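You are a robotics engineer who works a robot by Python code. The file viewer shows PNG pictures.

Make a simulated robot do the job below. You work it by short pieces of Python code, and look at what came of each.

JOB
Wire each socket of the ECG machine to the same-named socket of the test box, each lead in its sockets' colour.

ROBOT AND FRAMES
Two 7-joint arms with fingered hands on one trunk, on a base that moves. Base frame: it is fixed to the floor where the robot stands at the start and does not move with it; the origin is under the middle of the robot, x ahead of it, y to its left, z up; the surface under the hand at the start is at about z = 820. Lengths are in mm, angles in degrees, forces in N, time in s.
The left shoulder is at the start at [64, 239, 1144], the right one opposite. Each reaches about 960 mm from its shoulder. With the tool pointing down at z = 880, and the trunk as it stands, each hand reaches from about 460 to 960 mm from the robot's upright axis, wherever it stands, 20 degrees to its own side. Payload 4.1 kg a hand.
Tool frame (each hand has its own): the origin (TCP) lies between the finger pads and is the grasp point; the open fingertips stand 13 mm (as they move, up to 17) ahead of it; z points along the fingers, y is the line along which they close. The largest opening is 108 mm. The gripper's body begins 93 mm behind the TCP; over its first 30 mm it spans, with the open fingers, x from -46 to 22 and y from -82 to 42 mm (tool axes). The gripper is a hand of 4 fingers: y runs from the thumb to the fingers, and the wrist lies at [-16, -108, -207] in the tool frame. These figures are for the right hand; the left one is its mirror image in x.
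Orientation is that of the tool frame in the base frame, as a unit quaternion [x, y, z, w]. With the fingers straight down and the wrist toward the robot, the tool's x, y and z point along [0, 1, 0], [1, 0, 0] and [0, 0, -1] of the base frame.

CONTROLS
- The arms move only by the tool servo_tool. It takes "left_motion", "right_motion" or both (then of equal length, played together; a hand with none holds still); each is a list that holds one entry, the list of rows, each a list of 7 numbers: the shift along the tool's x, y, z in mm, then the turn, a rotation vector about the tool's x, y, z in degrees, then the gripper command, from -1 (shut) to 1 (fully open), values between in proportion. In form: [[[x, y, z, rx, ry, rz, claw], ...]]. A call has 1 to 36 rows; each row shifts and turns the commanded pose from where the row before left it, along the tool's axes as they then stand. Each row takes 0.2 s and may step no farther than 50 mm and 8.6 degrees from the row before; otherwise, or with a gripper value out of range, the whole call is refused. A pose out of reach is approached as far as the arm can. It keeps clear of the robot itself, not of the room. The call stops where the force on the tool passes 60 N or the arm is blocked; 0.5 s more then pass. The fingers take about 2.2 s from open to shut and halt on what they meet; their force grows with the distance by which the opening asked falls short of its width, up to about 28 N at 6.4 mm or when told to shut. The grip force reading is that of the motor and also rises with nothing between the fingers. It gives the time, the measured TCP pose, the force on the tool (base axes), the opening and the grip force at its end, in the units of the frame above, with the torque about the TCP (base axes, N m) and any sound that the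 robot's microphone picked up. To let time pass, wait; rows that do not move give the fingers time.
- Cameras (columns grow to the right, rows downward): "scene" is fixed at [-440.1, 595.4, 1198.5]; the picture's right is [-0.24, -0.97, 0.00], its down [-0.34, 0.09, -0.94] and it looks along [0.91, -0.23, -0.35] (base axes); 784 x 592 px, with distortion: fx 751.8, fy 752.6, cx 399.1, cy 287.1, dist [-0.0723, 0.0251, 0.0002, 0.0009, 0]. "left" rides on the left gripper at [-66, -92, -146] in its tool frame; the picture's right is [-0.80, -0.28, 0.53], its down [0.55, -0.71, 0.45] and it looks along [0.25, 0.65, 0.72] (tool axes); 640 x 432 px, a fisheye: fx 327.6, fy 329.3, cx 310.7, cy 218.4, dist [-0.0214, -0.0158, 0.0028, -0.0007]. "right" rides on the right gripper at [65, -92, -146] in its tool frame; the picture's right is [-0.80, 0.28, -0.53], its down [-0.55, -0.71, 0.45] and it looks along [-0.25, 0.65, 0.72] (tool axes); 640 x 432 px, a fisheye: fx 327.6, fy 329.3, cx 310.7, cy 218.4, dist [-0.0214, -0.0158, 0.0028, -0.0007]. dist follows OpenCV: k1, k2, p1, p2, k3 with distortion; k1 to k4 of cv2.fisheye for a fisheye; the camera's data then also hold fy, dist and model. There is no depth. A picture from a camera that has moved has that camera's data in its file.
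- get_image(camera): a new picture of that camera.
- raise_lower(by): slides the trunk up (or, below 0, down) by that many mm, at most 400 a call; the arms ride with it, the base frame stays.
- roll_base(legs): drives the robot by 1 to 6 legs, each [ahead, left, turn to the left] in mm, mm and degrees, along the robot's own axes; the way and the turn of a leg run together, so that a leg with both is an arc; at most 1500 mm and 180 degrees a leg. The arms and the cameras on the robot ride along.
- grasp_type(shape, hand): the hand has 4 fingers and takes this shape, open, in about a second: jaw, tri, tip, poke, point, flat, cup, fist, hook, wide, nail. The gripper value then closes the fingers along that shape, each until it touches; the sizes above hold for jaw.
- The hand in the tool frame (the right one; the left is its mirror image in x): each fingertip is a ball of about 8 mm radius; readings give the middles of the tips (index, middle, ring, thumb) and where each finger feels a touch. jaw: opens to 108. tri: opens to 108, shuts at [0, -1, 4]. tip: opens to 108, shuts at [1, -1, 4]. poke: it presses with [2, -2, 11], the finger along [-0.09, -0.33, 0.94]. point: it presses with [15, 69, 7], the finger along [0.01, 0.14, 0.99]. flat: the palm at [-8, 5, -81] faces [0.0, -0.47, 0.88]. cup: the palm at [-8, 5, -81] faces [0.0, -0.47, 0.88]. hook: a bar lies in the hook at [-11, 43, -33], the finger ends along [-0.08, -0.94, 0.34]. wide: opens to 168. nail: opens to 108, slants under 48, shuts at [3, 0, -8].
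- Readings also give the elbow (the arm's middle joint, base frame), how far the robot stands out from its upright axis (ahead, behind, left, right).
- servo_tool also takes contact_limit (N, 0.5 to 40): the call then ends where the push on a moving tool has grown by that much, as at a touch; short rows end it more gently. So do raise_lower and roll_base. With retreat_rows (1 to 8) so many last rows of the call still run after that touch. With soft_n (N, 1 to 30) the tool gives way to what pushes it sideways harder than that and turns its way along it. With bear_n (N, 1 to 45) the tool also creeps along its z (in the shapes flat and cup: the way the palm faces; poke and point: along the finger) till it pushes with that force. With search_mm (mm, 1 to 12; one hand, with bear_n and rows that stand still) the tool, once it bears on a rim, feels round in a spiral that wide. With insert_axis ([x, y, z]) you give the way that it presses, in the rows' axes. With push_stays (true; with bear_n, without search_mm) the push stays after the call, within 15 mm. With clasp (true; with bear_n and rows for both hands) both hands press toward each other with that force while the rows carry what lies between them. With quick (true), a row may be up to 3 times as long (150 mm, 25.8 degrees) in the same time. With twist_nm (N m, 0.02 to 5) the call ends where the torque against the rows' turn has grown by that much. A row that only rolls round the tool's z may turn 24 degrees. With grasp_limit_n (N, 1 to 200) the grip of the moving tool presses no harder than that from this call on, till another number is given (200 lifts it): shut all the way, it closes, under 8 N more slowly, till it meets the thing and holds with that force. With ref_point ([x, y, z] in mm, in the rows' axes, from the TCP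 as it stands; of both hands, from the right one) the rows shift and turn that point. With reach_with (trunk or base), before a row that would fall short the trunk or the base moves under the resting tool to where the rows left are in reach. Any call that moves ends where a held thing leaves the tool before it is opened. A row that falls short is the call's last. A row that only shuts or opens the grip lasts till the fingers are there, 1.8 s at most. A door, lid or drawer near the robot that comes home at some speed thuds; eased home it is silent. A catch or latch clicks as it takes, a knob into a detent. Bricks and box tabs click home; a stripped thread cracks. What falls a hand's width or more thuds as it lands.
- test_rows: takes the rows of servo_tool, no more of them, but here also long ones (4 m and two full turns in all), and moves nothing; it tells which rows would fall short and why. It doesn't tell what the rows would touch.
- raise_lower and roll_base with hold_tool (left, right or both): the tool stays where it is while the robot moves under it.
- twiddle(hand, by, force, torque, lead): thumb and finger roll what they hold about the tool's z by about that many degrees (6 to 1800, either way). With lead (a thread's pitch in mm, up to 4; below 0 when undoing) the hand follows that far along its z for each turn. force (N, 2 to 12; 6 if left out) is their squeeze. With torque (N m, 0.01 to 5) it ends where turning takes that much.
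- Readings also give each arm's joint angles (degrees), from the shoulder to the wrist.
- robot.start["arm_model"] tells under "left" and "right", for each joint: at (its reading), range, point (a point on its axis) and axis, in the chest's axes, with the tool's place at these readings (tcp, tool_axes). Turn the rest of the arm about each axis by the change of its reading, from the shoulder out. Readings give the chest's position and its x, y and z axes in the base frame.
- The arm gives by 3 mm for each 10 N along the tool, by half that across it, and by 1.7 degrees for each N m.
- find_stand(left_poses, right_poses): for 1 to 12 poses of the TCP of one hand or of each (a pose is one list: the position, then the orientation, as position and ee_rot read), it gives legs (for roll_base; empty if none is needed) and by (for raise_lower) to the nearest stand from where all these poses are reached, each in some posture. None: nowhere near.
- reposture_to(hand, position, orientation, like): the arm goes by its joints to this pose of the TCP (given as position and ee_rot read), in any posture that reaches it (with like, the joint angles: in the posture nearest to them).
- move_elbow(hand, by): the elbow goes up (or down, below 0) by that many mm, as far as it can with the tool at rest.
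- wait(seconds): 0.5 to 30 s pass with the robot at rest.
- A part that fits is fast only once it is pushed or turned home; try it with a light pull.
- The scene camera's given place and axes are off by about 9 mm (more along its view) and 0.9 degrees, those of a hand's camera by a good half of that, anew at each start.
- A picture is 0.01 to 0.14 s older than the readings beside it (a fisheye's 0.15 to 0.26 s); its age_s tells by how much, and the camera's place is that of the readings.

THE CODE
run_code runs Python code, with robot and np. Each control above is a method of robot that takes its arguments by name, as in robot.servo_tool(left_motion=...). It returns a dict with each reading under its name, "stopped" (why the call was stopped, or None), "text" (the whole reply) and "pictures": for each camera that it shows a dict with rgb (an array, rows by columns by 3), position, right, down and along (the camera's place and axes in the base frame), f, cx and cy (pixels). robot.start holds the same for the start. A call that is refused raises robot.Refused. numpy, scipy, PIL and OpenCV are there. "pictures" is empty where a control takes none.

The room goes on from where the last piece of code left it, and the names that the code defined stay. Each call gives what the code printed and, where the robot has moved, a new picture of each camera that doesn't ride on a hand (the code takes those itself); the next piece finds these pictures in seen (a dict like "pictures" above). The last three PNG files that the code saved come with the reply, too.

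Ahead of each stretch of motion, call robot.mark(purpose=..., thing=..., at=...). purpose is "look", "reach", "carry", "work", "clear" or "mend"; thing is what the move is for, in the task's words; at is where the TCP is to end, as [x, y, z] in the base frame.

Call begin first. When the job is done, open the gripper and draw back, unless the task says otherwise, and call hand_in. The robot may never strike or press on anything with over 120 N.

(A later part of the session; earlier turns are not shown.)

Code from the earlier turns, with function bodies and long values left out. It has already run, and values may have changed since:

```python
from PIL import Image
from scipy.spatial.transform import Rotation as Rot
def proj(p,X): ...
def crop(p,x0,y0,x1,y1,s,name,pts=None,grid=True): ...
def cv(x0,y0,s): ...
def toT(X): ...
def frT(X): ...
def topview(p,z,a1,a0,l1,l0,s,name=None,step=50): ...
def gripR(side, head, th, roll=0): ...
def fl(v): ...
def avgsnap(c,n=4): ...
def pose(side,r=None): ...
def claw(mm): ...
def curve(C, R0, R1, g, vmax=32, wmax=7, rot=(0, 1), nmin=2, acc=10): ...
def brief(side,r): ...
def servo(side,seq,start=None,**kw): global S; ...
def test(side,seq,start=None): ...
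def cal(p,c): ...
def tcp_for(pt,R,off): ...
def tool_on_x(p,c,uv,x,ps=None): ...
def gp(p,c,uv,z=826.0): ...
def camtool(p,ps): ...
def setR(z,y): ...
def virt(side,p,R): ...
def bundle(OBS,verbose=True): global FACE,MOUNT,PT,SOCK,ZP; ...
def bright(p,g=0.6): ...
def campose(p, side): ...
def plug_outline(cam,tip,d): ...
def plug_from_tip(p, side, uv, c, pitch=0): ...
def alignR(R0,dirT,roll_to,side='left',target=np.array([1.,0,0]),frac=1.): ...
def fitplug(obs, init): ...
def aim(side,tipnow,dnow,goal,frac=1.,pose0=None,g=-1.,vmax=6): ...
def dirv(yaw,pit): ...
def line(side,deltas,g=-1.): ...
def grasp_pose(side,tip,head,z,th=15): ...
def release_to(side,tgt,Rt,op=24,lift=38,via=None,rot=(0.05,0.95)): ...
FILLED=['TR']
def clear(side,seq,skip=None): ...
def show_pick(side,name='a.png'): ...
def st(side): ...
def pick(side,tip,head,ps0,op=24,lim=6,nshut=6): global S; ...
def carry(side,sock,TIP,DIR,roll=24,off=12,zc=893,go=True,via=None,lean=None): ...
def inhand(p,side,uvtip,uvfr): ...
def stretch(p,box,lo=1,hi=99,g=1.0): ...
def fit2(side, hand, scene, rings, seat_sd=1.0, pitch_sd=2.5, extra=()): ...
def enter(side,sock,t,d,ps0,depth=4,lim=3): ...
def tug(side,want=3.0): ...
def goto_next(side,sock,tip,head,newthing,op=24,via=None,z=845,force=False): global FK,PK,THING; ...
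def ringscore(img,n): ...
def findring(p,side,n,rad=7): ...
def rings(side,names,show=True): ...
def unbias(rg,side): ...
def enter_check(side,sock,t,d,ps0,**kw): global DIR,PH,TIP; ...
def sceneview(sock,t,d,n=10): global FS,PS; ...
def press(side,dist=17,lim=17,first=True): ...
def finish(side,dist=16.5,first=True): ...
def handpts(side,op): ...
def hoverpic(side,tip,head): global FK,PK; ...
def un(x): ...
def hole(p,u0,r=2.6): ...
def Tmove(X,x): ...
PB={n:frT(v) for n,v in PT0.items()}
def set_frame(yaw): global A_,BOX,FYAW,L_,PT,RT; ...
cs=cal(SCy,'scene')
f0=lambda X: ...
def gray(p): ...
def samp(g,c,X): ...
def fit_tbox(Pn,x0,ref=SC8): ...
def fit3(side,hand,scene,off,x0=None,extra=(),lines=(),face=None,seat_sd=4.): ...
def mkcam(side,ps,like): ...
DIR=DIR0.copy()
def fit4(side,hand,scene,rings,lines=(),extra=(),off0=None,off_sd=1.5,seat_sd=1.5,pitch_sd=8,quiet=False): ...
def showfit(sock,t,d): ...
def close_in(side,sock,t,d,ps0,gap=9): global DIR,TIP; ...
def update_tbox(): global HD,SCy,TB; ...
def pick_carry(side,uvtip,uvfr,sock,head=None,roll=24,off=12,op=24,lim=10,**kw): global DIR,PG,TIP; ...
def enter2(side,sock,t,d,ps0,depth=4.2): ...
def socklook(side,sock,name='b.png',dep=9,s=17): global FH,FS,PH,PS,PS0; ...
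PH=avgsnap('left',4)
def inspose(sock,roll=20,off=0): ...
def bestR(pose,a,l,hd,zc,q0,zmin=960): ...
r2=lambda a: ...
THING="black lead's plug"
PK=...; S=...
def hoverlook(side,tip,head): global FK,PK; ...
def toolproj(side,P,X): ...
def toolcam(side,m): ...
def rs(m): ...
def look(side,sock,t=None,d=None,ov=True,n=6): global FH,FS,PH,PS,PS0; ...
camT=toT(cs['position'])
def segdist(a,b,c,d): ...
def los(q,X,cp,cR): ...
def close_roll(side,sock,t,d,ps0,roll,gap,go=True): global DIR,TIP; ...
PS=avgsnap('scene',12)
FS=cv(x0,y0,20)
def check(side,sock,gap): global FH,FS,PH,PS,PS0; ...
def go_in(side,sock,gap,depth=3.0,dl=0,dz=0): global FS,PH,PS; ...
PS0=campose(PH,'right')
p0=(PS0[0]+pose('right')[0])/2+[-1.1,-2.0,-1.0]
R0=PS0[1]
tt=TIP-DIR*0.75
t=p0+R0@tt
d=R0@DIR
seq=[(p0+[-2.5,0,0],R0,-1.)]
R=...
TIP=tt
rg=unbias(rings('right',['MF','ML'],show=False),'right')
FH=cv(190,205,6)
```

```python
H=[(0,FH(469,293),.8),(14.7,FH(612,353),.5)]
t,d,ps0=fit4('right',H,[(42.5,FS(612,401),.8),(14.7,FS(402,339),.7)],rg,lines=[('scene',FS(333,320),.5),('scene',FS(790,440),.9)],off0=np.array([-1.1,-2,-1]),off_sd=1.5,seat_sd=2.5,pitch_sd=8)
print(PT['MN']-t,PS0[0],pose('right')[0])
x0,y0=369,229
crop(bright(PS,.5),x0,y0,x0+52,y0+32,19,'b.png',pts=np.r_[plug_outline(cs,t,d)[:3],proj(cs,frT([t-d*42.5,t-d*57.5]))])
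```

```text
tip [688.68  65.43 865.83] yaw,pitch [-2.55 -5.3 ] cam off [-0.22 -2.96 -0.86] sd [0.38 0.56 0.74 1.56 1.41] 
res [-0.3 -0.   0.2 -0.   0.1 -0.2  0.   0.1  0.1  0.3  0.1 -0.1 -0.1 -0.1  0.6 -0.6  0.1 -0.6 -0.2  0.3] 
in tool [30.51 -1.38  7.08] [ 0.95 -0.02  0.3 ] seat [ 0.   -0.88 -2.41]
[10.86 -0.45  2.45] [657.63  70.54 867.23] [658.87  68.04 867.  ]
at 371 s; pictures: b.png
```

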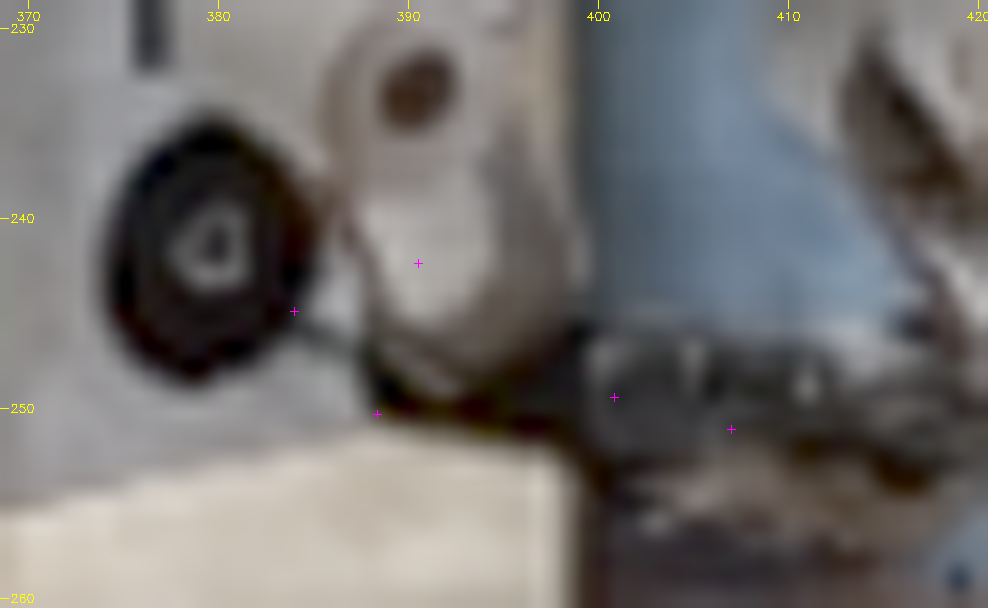

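```python
close_in('right','MN',t,d,ps0,gap=4.5)
check('right','MN',4.5)
```

```text
t 372.2 stop None T [662.44  65.72 864.1 ] F [-1.18  0.3   0.2 ] gap 6.9 gf 5.8 q [  4.  28.  61.  82.  14. -95.  90.] elb [ 282.  165. 1015.] chest z 1339.3
   err [-1.35 -0.03 -1.83] [-0.1  -0.07 -0.09]
   tips [3.5, 11.5, -7.8] [2.5, -10.9, -8.4] touch [[2.3, 5.8, -6.2], None, None, [0.7, -4.9, -5.5]] []
at 372 s; pictures: scene, b.png, a.png
```

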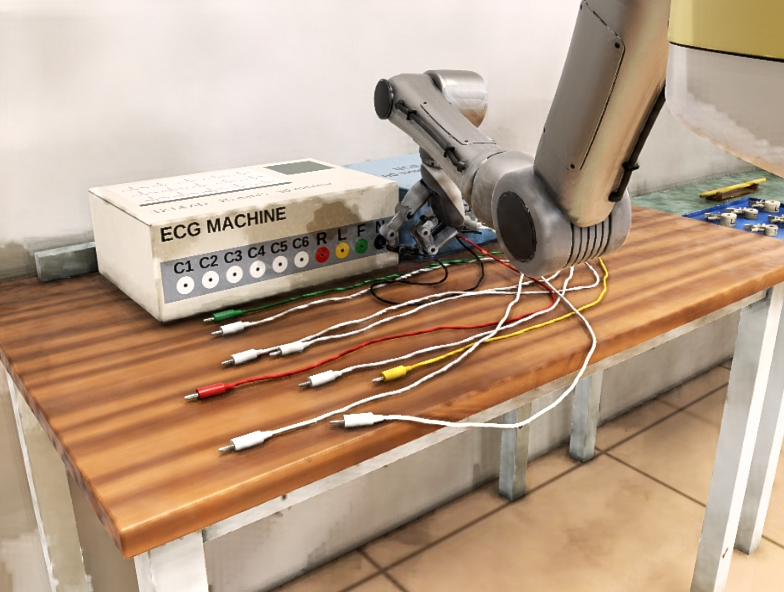

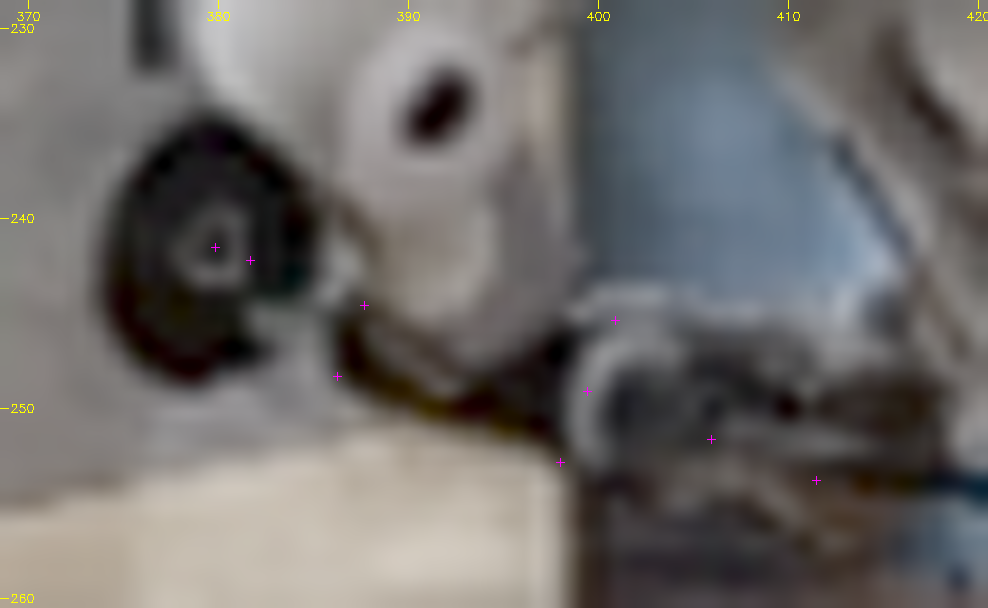

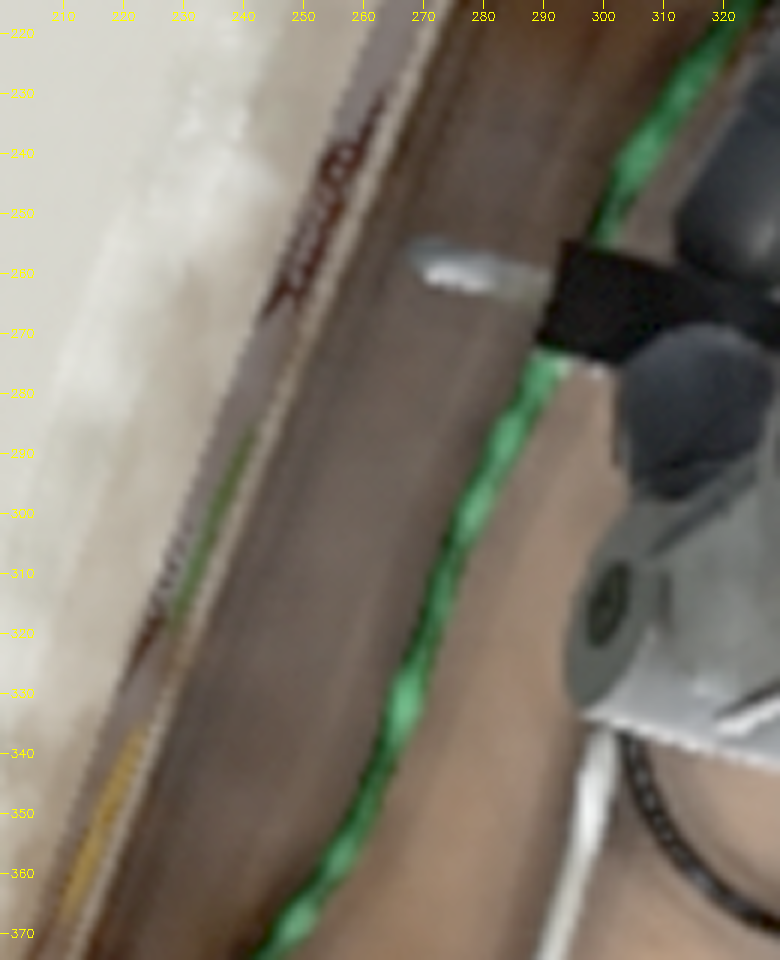

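```python
rg=unbias(rings('right',['MF','ML'],show=False),'right');print(rg,FH(211,532),FH(104,828))
rg={'MF':FH(211,532),'ML':FH(104,828)}
crop(bright(PS,.6),374,236,400,254,36,'b.png',pts=proj(cs,frT(PT['MN'])))
H=[(0,FH(408,253),.8),(14.7,FH(550,295),.5)]
t,d,ps0=fit4('right',H,[(42.5,FS(610,402),1.0),(14.7,FS(362,332),1.0)],rg,lines=[('scene',FS(265,322),.4),('scene',FS(790,445),1.2)],off0=np.array([-0.7,-2,-1]),off_sd=1.5,seat_sd=2.5,pitch_sd=10)
print(PT['MN']-t,PS0[0],pose('right')[0])
```

```text
ring MF [-5.4  1.8] 22.9
ring ML [-5.2  2.4] 49.3
{'MF': array([235.67, 302.8 ]), 'ML': array([217.34, 352.23])} [234.75 303.25] [216.92 352.58]
tip [692.85  66.77 864.5 ] yaw,pitch [ 5.3  -3.65] cam off [-1.98 -2.41 -1.39] sd [0.37 0.58 0.63 1.71 1.57] 
res [-0.9 -0.7  0.3  0.6  0.8  0.2  0.7  0.8 -0.1 -0.   0.6  0.3  0.1 -0.6 -0.9 -0.3 -0.3 -0.2 -0.4  0.9] 
in tool [29.51 -1.45  9.83] [ 0.92 -0.04  0.4 ] seat [-0.    0.   -3.03]
[ 6.69 -1.79  3.78] [663.71  68.03 865.69] [662.44  65.72 864.1 ]
at 372 s; pictures: b.png
```

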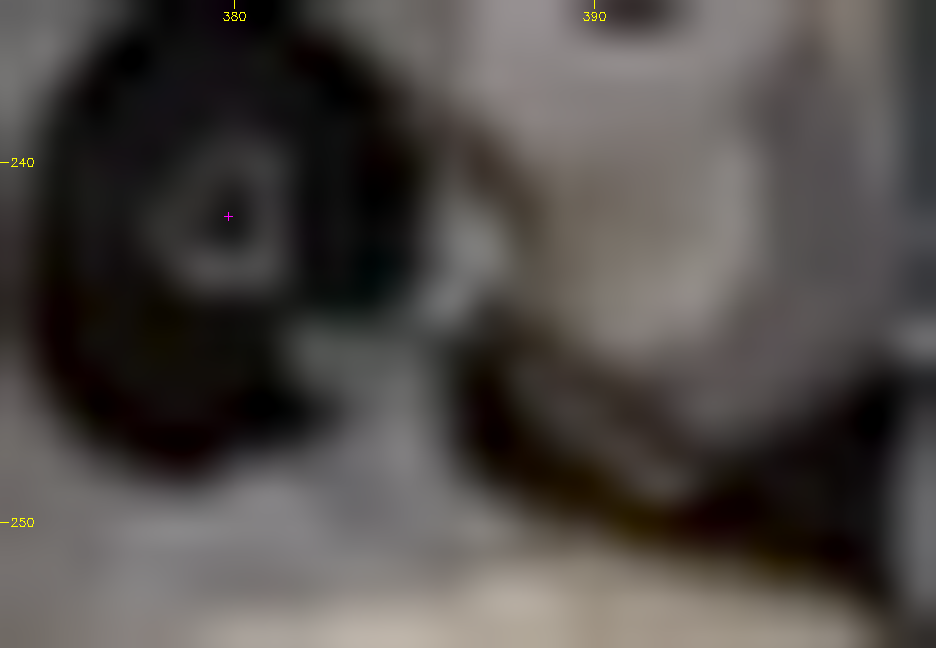

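```python
seq=line('right',[[0.8,-0.8,1.8],[2.2,-1.9,3.9],[3.5,-2.0,4.0]])
servo('right',seq);st('right')
check('right','MN',3.2)
crop(bright(PS,.6),372,233,398,251,36,'c.png',pts=proj(cs,frT([PT['MN'],PT['MN']-[3.2,0,0]])))
```

```text
t 373.4 stop None T [667.33  65.43 869.2 ] F [ 0.05 -0.13 -0.8 ] gap 5.9 gf 6.3 q [  4.  29.  60.  81.  15. -95.  91.] elb [ 288.  161. 1018.] chest z 1339.0
   err [1.4  1.71 1.1 ] [-0.03 -0.1  -0.04]
   tips [3.7, 10.5, -7.5] [2.5, -10.9, -8.4] touch [[1.7, 6.3, -5.4], None, None, [1.5, -5.4, -6.3]] []
at 373 s; pictures: scene, b.png, a.png, c.png
```

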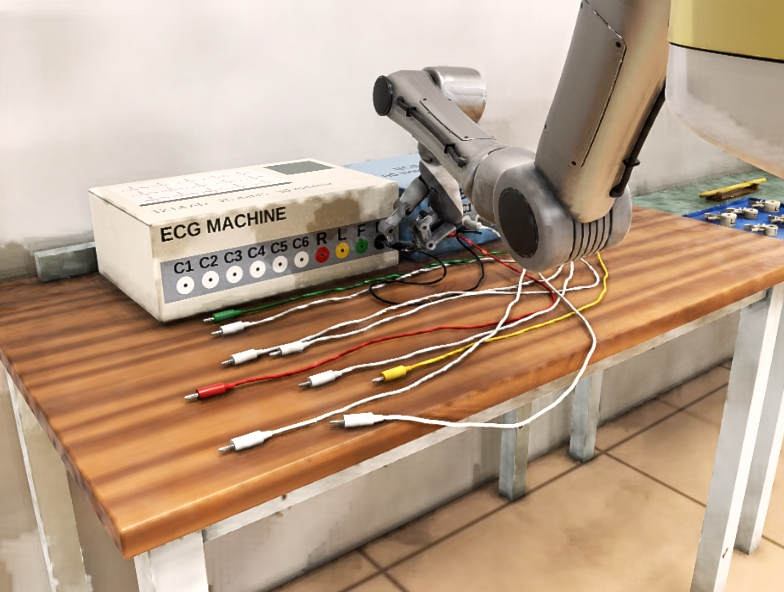

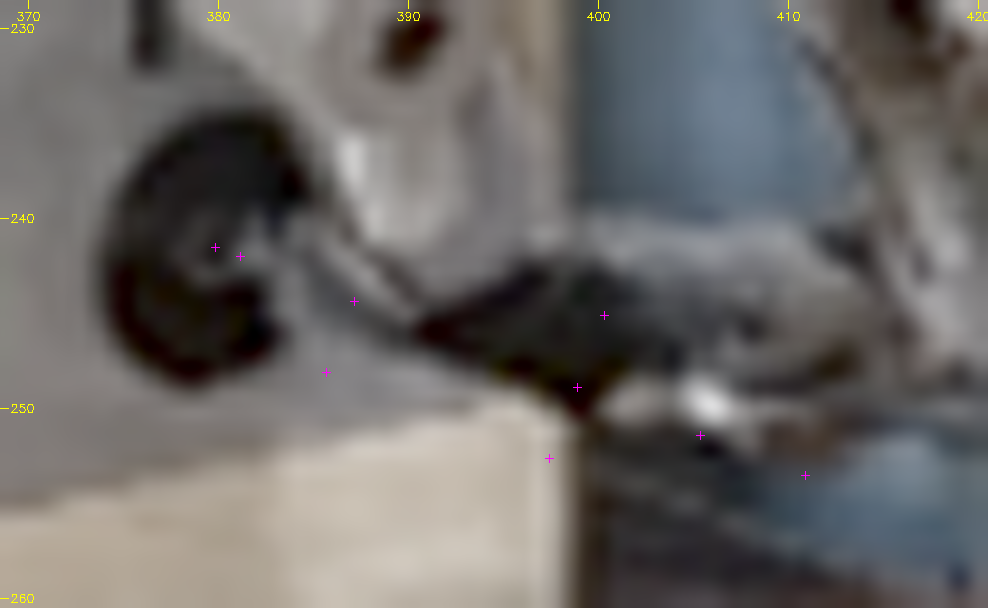

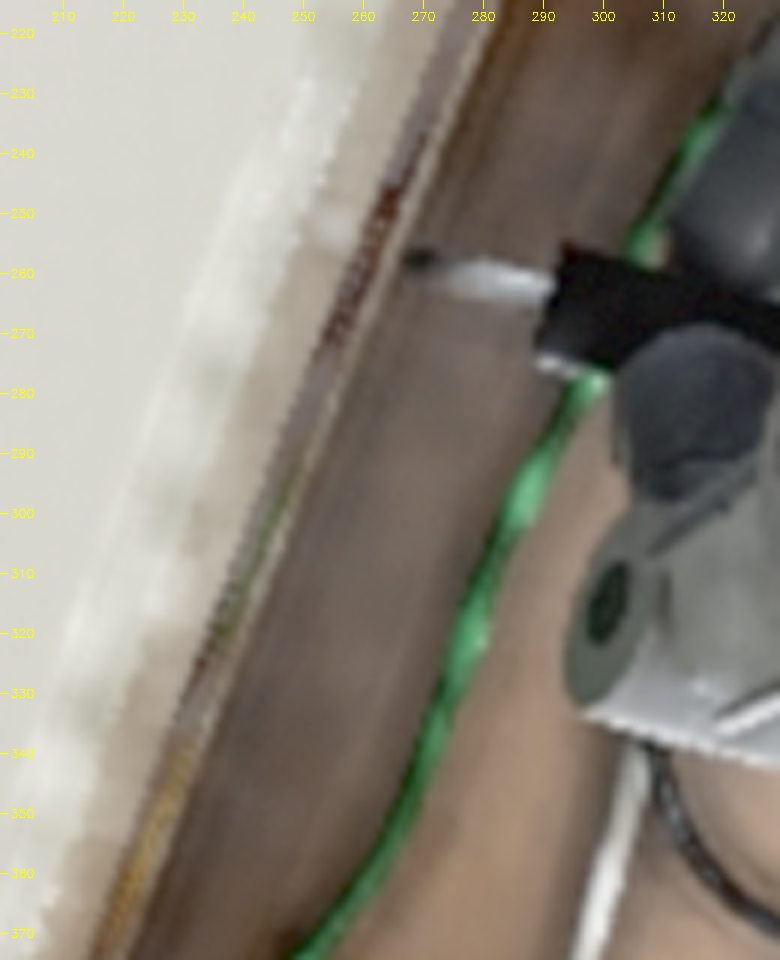

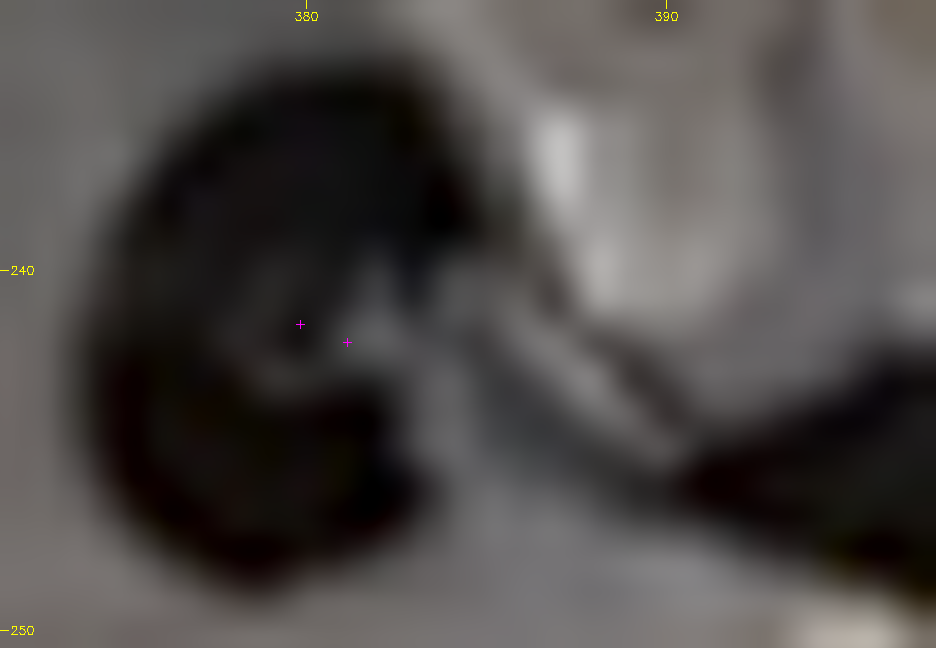

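```python
go_in('right','MN',3.3,depth=3.7,dl=0.3,dz=-0.3)
crop(bright(PH,.55),200,215,330,375,6,'c.png')
```

```text
t 374.7 stop None T [673.26  62.5  870.  ] F [-0.52 -1.19 -0.5 ] gap 4.7 gf 2.3 q [  4.  30.  60.  80.  15. -95.  91.] elb [ 292.  158. 1023.] chest z 1339.0
   err [-1.07 -3.22  1.1 ] [ 0.14 -0.05  0.02]
   tips [3.7, 10.5, -7.5] [2.5, -10.9, -8.4] touch [[1.4, 6.0, -4.1], None, None, [-1.6, -5.3, -4.0]] []
at 375 s; pictures: scene, a.png, b.png, c.png
```

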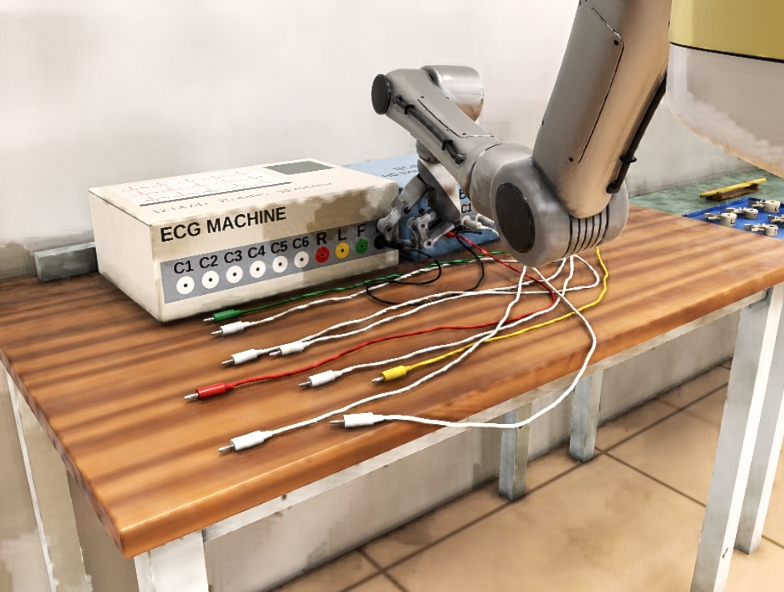

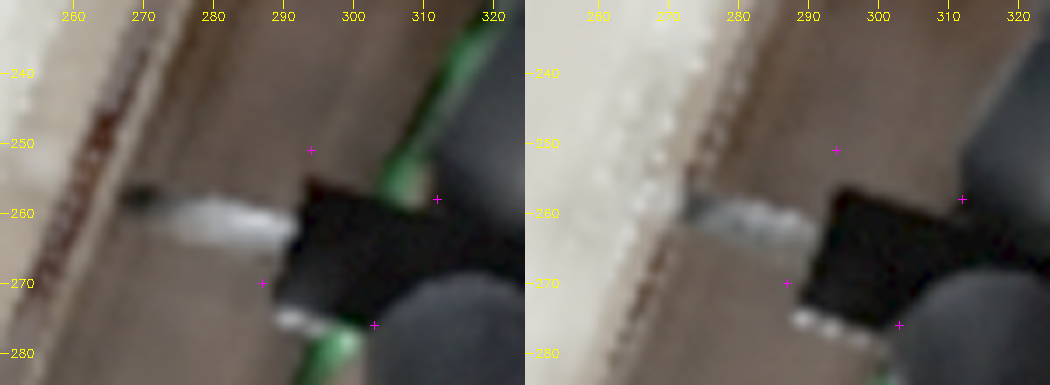

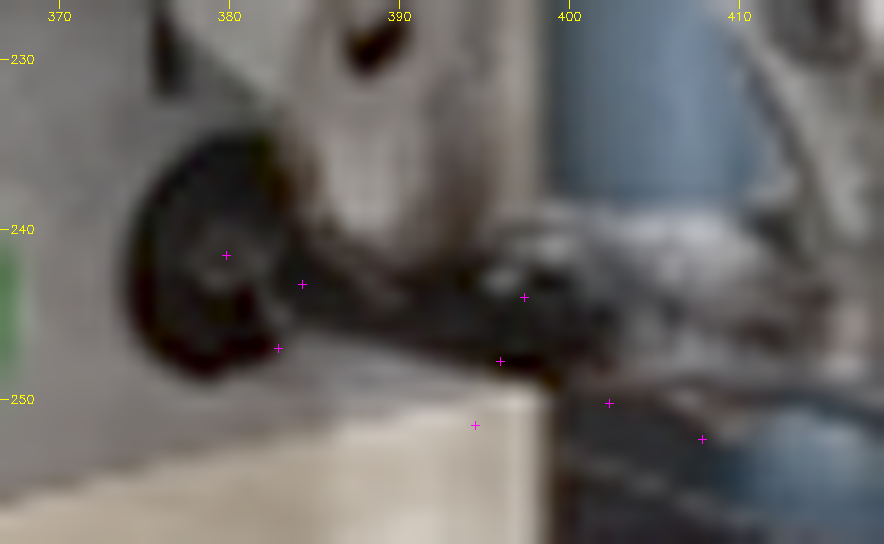

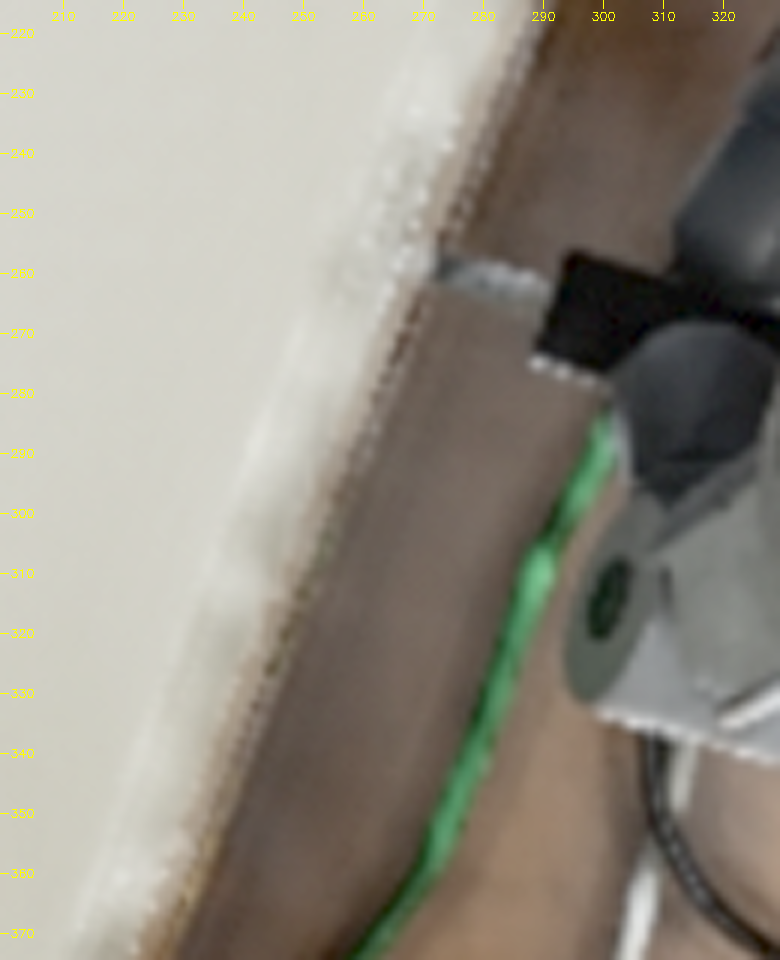

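```python
seq=line('right',[[0.5,1.0,-1.7],[1.2,2.0,-3.3],[2.7,2.1,-3.5],[4.2,2.1,-3.5],[5.7,2.1,-3.5],[5.7,2.1,-3.5]])
servo('right',seq,grasp_limit_n=11,contact_limit=6);st('right')
def peek(side,sock,depth):
    global PH,PS,FS,FH,PS0
    PH=avgsnap(side,3);PS0=campose(PH,side);crop(bright(PH,.55),255,225,350,305,8,'a.png',pts=[[294,251],[287,270],[312,258],[303,276]]);FH=cv(255,225,8)
    PS=avgsnap('scene',10);so=PT[sock];u=proj(cs,frT(so))[0];x0=int(u[0])-12;y0=int(u[1])-14
    ax=[so-[s-depth,0,0] for s in (14.7,42.5,57.5,70)]
    a,b=proj(cs,frT([ax[0],ax[1]]));n_=np.array([-(b-a)[1],(b-a)[0]]);n_/=np.linalg.norm(n_);r=6*cs['f']/np.linalg.norm(so-camT)
    crop(bright(PS,.5),x0,y0,x0+52,y0+32,17,'b.png',pts=np.r_[proj(cs,frT([so]+ax)),[a+n_*r,b+n_*r,b-n_*r]]);FS=cv(x0,y0,17)
peek('right','MN',8)
```

```text
t 376.4 stop None T [677.04  66.41 865.2 ] F [-5.06 -0.84  1.4 ] gap 4.0 gf 11.2 q [  5.  30.  59.  78.  14. -94.  91.] elb [ 297.  160. 1024.] chest z 1338.5
   err [-1.91  1.81 -1.3 ] [0. 0. 0.]
   tips [3.2, 9.2, -6.8] [2.5, -10.9, -8.4] touch [[0.2, 6.6, -1.9], None, None, [-0.8, -5.0, -3.5]] []
at 376 s; pictures: scene, a.png, b.png
```

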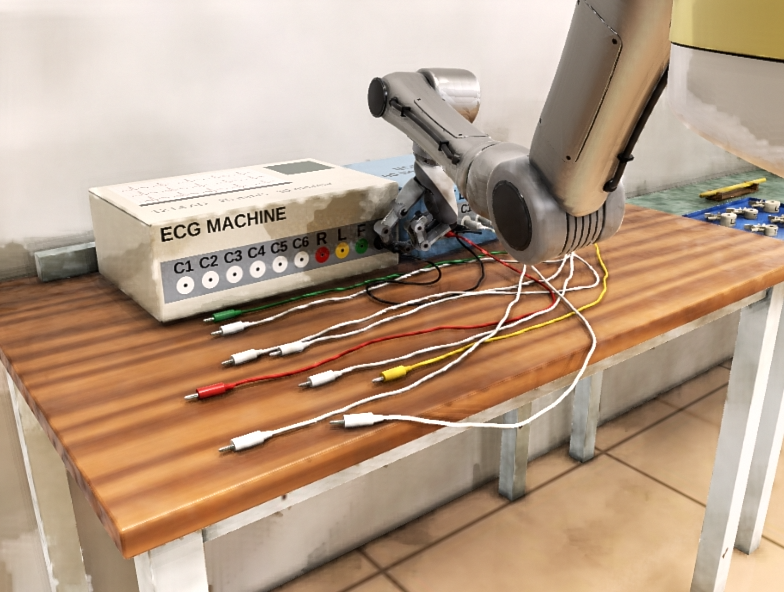

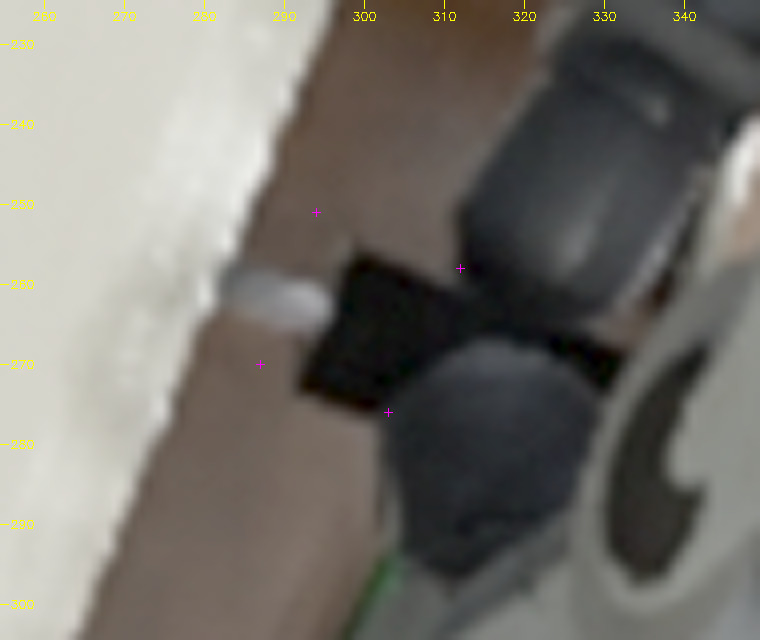

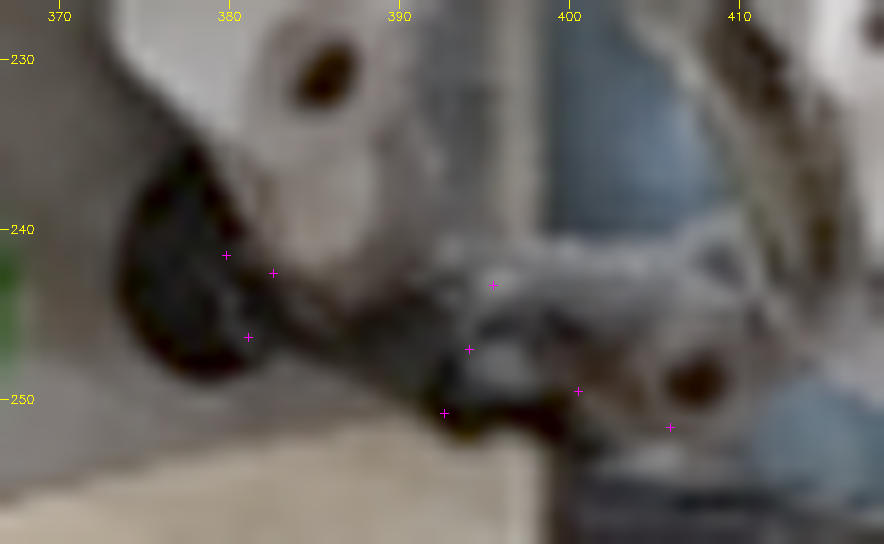

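```python
def reseat(side,sock,dz=3.3,back=3.5,depth=7):
    p0,R0=pose(side);v=R0[:,2].copy();v[0]=0;v=v/np.linalg.norm(v)*dz;b=np.array([-back,0,0]);g=claw(18)
    robot.mark(purpose="mend",thing=THING+" in socket "+sock[1:]+", reseated in the pinch",at=fl(frT(p0+v+b)))
    seq=[(p0+b*0.5,R0,g),(p0+b*0.5,R0,g),(p0+b*0.8+v*0.5,R0,g),(p0+b+v,R0,g),(p0+b+v,R0,-1.),(p0+b+v,R0,-1.)]
    servo(side,seq,grasp_limit_n=7);st(side);peek(side,sock,depth)
reseat('right','MN')
```

```text
t 378.4 stop None T [675.99  68.73 862.8 ] F [-0.54  1.    0.8 ] gap 8.1 gf 7.1 q [  5.  30.  59.  79.  14. -94.  91.] elb [ 292.  163. 1021.] chest z 1338.9
   err [2.44 0.24 0.16] [0. 0. 0.]
   tips [2.8, 11.0, -8.1] [1.8, -11.7, -9.6] touch [[1.8, 6.1, -7.7], None, None, [1.5, -5.9, -7.4]] []
at 378 s; pictures: scene, a.png, b.png
```

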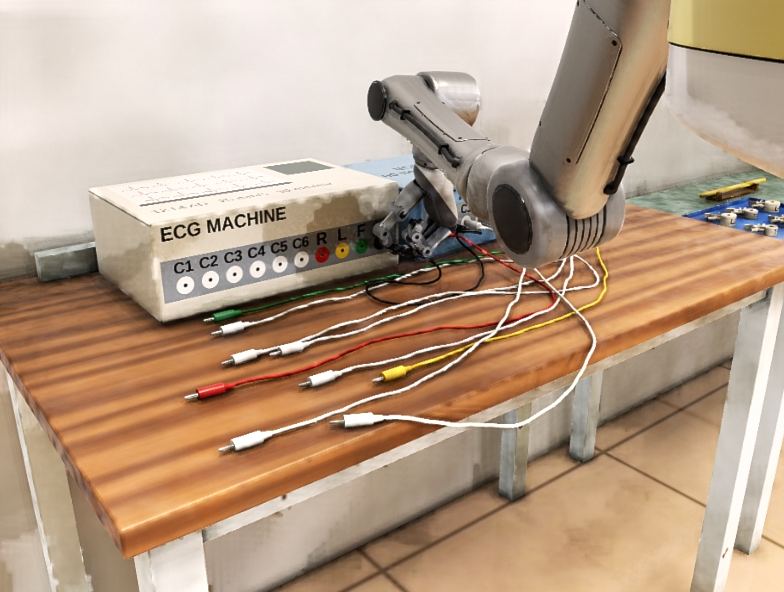

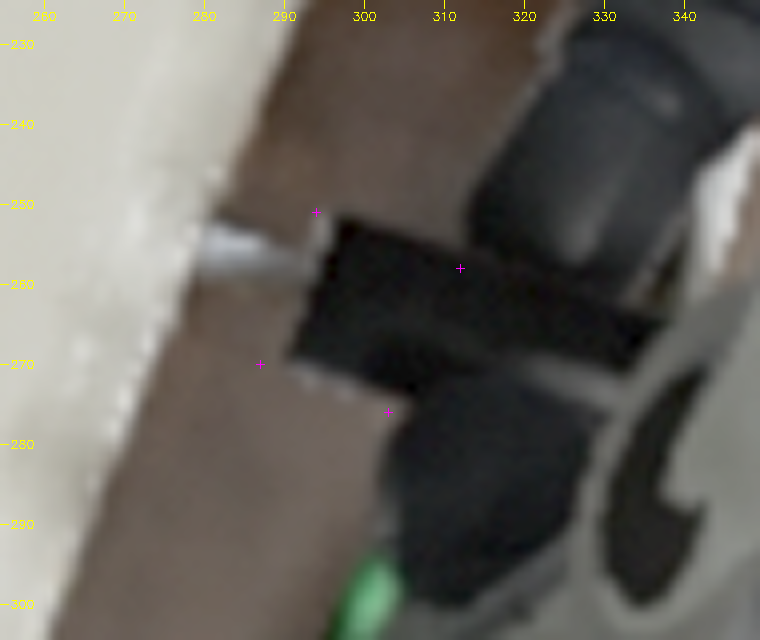

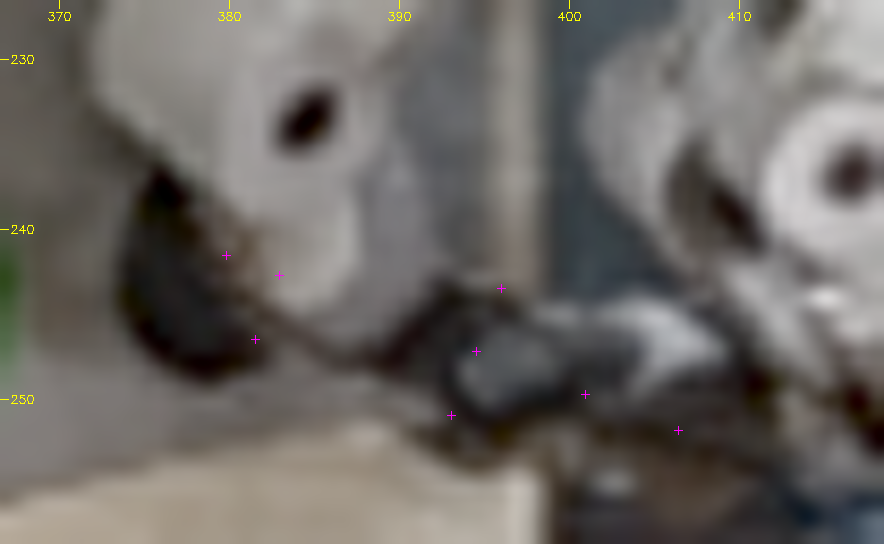

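```python
def home(side,sock,dist,dl=0.,dz=0.,lim=18,want=3):
    robot.mark(purpose="work",thing=THING+" into socket "+sock[1:]+" of the ECG machine",at=fl(frT(pose(side)[0]+[dist-6,dl,dz])))
    n=max(3,int(dist/2.2))
    seq=line(side,[[0.5,dl/2,dz/2],[1,dl,dz]]+[[a,dl,dz] for a in np.linspace(1,dist,n+1)[1:]]+[[dist,dl,dz]])
    servo(side,seq,contact_limit=lim,grasp_limit_n=20);st(side)
    ok='snap' in S['text']
    if ok:
        a=pose(side)[0][0];tug(side,want=want);print('moved',a-pose(side)[0][0])
    peek(side,sock,14.5)
    return ok
home('right','MN',15.5,dl=-0.3,dz=0.8)
```

```text
t 380.9 stop None T [685.94  68.52 863.7 ] F [-16.44   1.09   0.7 ] gap 7.8 gf 19.8 q [  6.  31.  59.  76.  14. -92.  91.] elb [ 303.  164. 1029.] chest z 1339.1
   err [-5.55  0.09  0.1 ] [-0.09  0.12 -0.23]
   tips [3.5, 9.9, -8.2] [2.5, -11.4, -9.7] touch [[3.0, 5.6, -7.9], None, None, [2.3, -5.7, -9.1]] ['heard: snap']
t 382.2 stop None T [683.81  69.89 864.5 ] F [-0.78  2.2  -0.6 ] gap 7.6 gf 20.3 q [  6.  30.  59.  77.  14. -93.  91.] elb [ 298.  166. 1025.] chest z 1339.5
   err [6.09 1.37 0.8 ] [ 0.12 -0.02  0.28]
   tips [3.5, 9.9, -8.2] [2.5, -11.4, -9.7] touch [[2.8, 6.5, -8.4], None, None, [1.0, -6.0, -9.7]] []
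   mean [-1.59  1.12  0.12]
moved 2.12941375771652
at 382 s; pictures: scene, a.png, b.png
```

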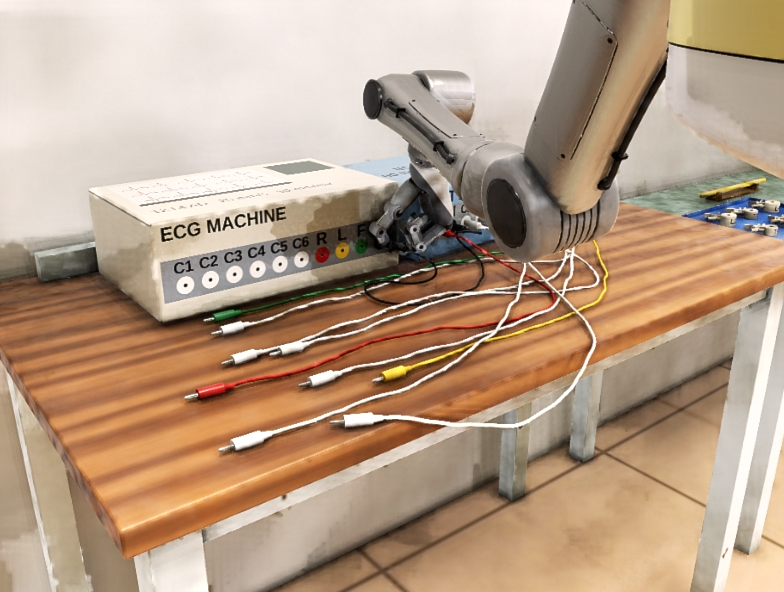

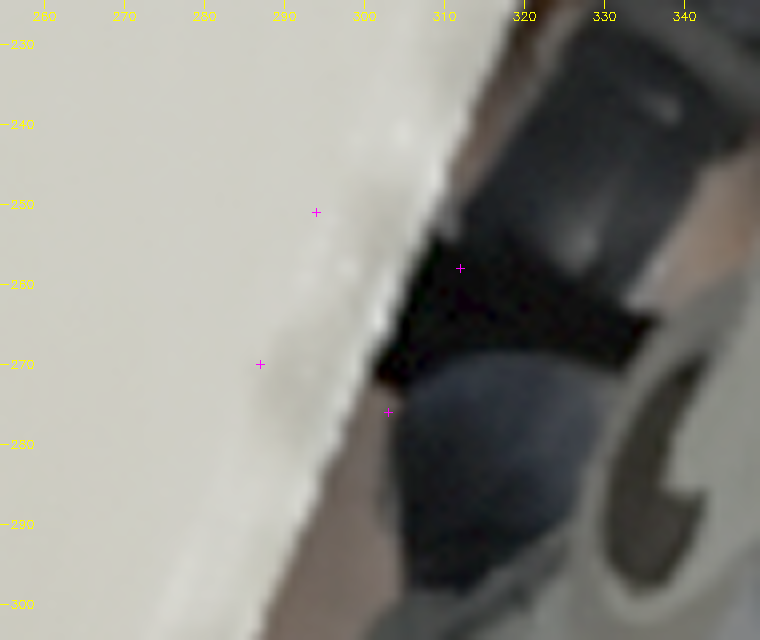

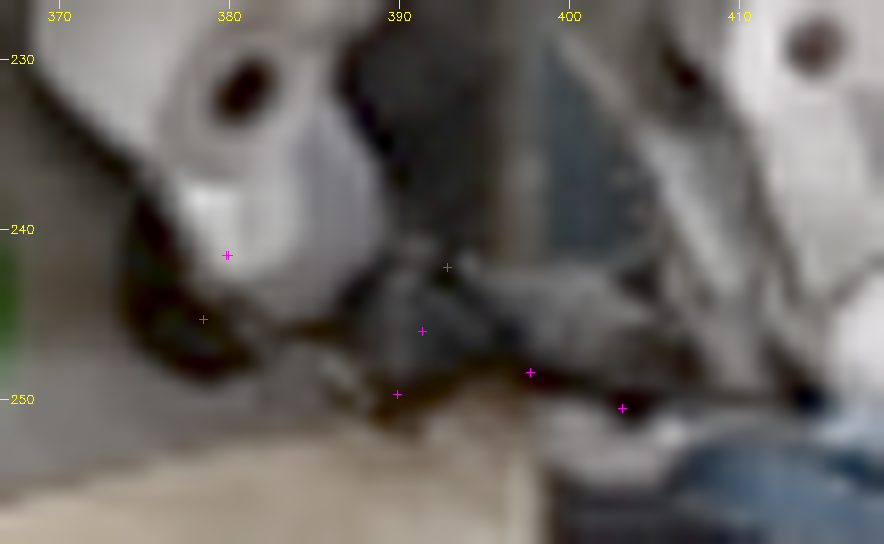

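```python
servo('right',line('right',[[-1.5,0,0]]+[[-2.6,0,0]]*3));print(toT(S['right_mean force']))
def tug(side,want=3.0):
    F=-toT(S[side+'_ft_force'])[0];b=max(F,0)/1.9+want/1.9
    seq=line(side,[[-b*0.6,0,0]]+[[-b,0,0]]*3)
    servo(side,seq);st(side);print('   mean',toT(S[side+'_mean force']))
SCy=avgsnap('scene',8);c_=dict(cs);c_['rgb']=SCy['rgb']
for n in ['MC1','MC4','MR','ML']:
    u=proj(cs,PB[n])[0];print(n,hole(SCy,u)-u)
topview(c_,825.6,730,480,480,150,3,'a.png')
```

```text
t 383.5 stop None T [683.24  69.59 864.3 ] F [ 5.68  2.75 -0.1 ] gap 7.6 gf 20.5 q [  5.  30.  59.  77.  14. -93.  91.] elb [ 300.  162. 1023.] chest z 1339.2
   err [ 2.03 -0.3  -0.2 ] [-0.14  0.05 -0.02]
[4.81 2.03 0.49]
MC1 [-0.09  0.03]
MC4 [-0.    0.03]
MR [-0.   -0.21]
ML [0.14 0.09]
at 383 s; pictures: scene, a.png
```

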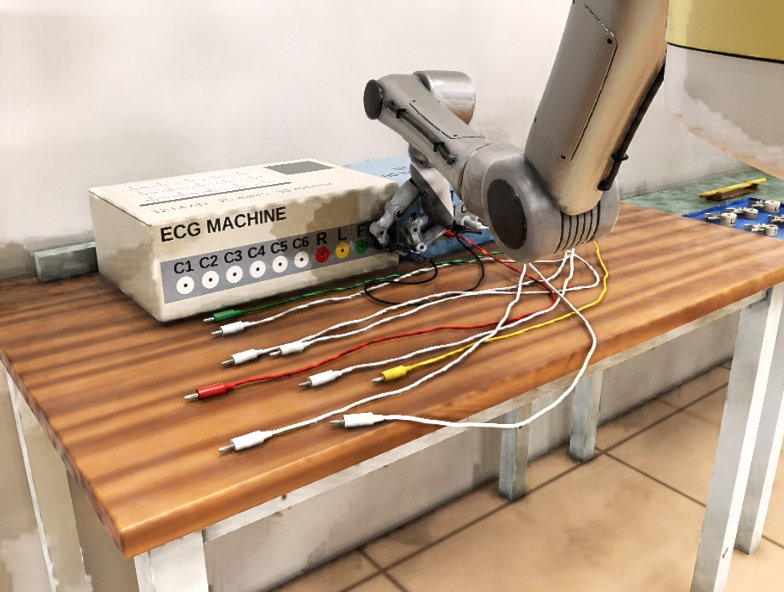

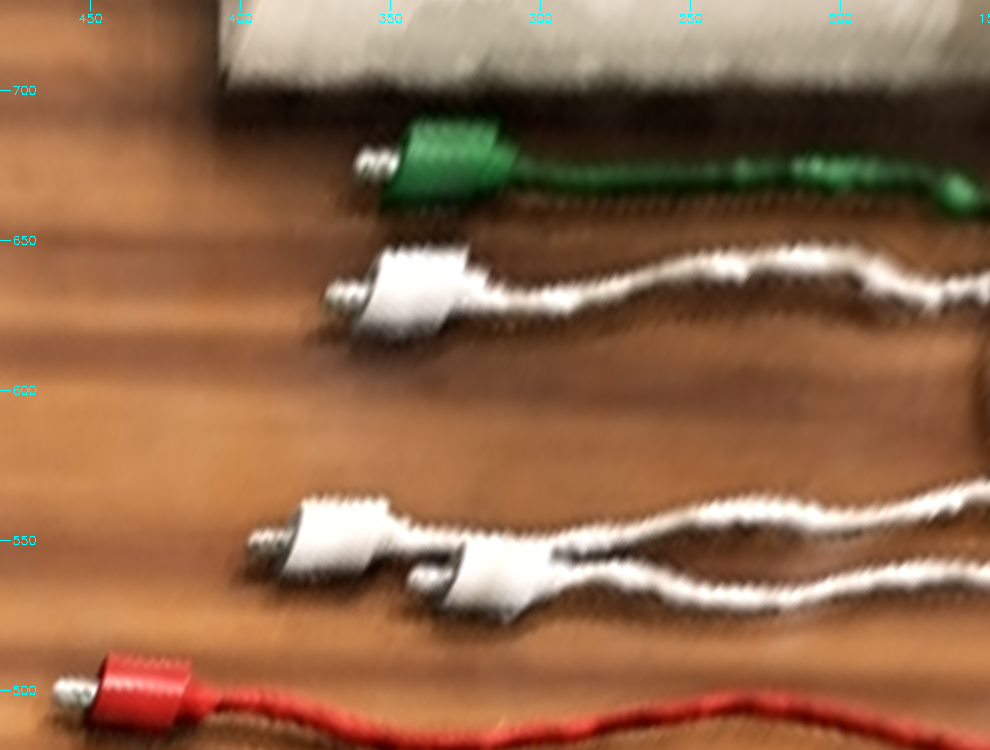

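```python
def gripRr(side,head,roll,th=15):
    return Rot.from_rotvec(dirv(head,0)*np.radians(-roll if side=='right' else roll)).as_matrix()@gripR(side,head,th)
Rw=gripRr('right',96,5);print('index side height',(Rw@[0,30,0])[2])
p0,R0=pose('right');u=-R0[:,2];a=p0+[1.5,0,0];g=claw(24)
seq=[(a,R0,g),(a,R0,g),(a+u*5,R0,g),(a+u*14+[-3,0,0],R0,g),(a+u*22+[-12,0,3],R0,g)]
robot.mark(purpose="clear",thing="black lead's plug in socket N",at=fl(frT(seq[-1][0]+[0,0,80])))
servo('right',seq);FILLED.append('MN')
S=robot.raise_lower(by=80);brief('right',S)
THING="white lead's plug (C4), which lies before the green one"
tipn=np.array([632,370.5,825.6]);tgt,_=grasp_pose('right',tipn,96,848)
p0,R0=pose('right')
seq=curve([p0,p0+[-70,70,10],tgt+[-45,-50,80],tgt],R0,Rw,claw(18),vmax=30,wmax=7,rot=(0.0,0.9),acc=10)
cl=clear('right',seq);tx=test('right',seq).split('\n')[0];print(len(seq),cl,tx)
if cl['box'][0]>3 and 'every row' in tx:
    robot.mark(purpose="reach",thing=THING,at=fl(frT(tgt)))
    servo('right',seq);st('right');hoverlook('right',tipn,96)
    crop(bright(PK,.8),200,170,420,400,4,'b.png')
```

```text
index side height 2.614672282429745
t 385.0 stop None T [662.67  55.79 880.6 ] F [-0.09  0.04 -0.1 ] gap 24.0 gf 0.0 q [  4.  29.  61.  83.  15. -97.  90.] elb [ 287.  158. 1021.] chest z 1339.6
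   err [-3.5  -0.62 -3.04] [ 0.11 -0.16 -0.02]
t 386.5 stop None T [661.2   55.67 960.5 ] F [-0.01  0.22 -0.7 ] gap 24.0 gf 0.0 q [  3.  30.  61.  83.  15. -97.  90.] elb [ 285.  156. 1101.] chest z 1418.3
20 {'box': (np.float64(15.9), 'iPIP', 19), 'plug': (np.float64(77.8), 'itip', 0, 'MN')} every row is in reach
t 391.0 stop None T [636.65 337.07 847.5 ] F [ 0.09 -0.04  0.9 ] gap 17.1 gf 0.0 q [ -6.  18.  19.  90.  15. -46.  28.] elb [ 191.  172. 1059.] chest z 1419.3
   err [ 1.23 -0.87 -0.5 ] [-0.24 -0.01 -0.29]
   tips [2.2, 16.2, -6.6] [0.6, -17.3, -7.9] touch None []
at 391 s; pictures: scene, a.png, b.png
```

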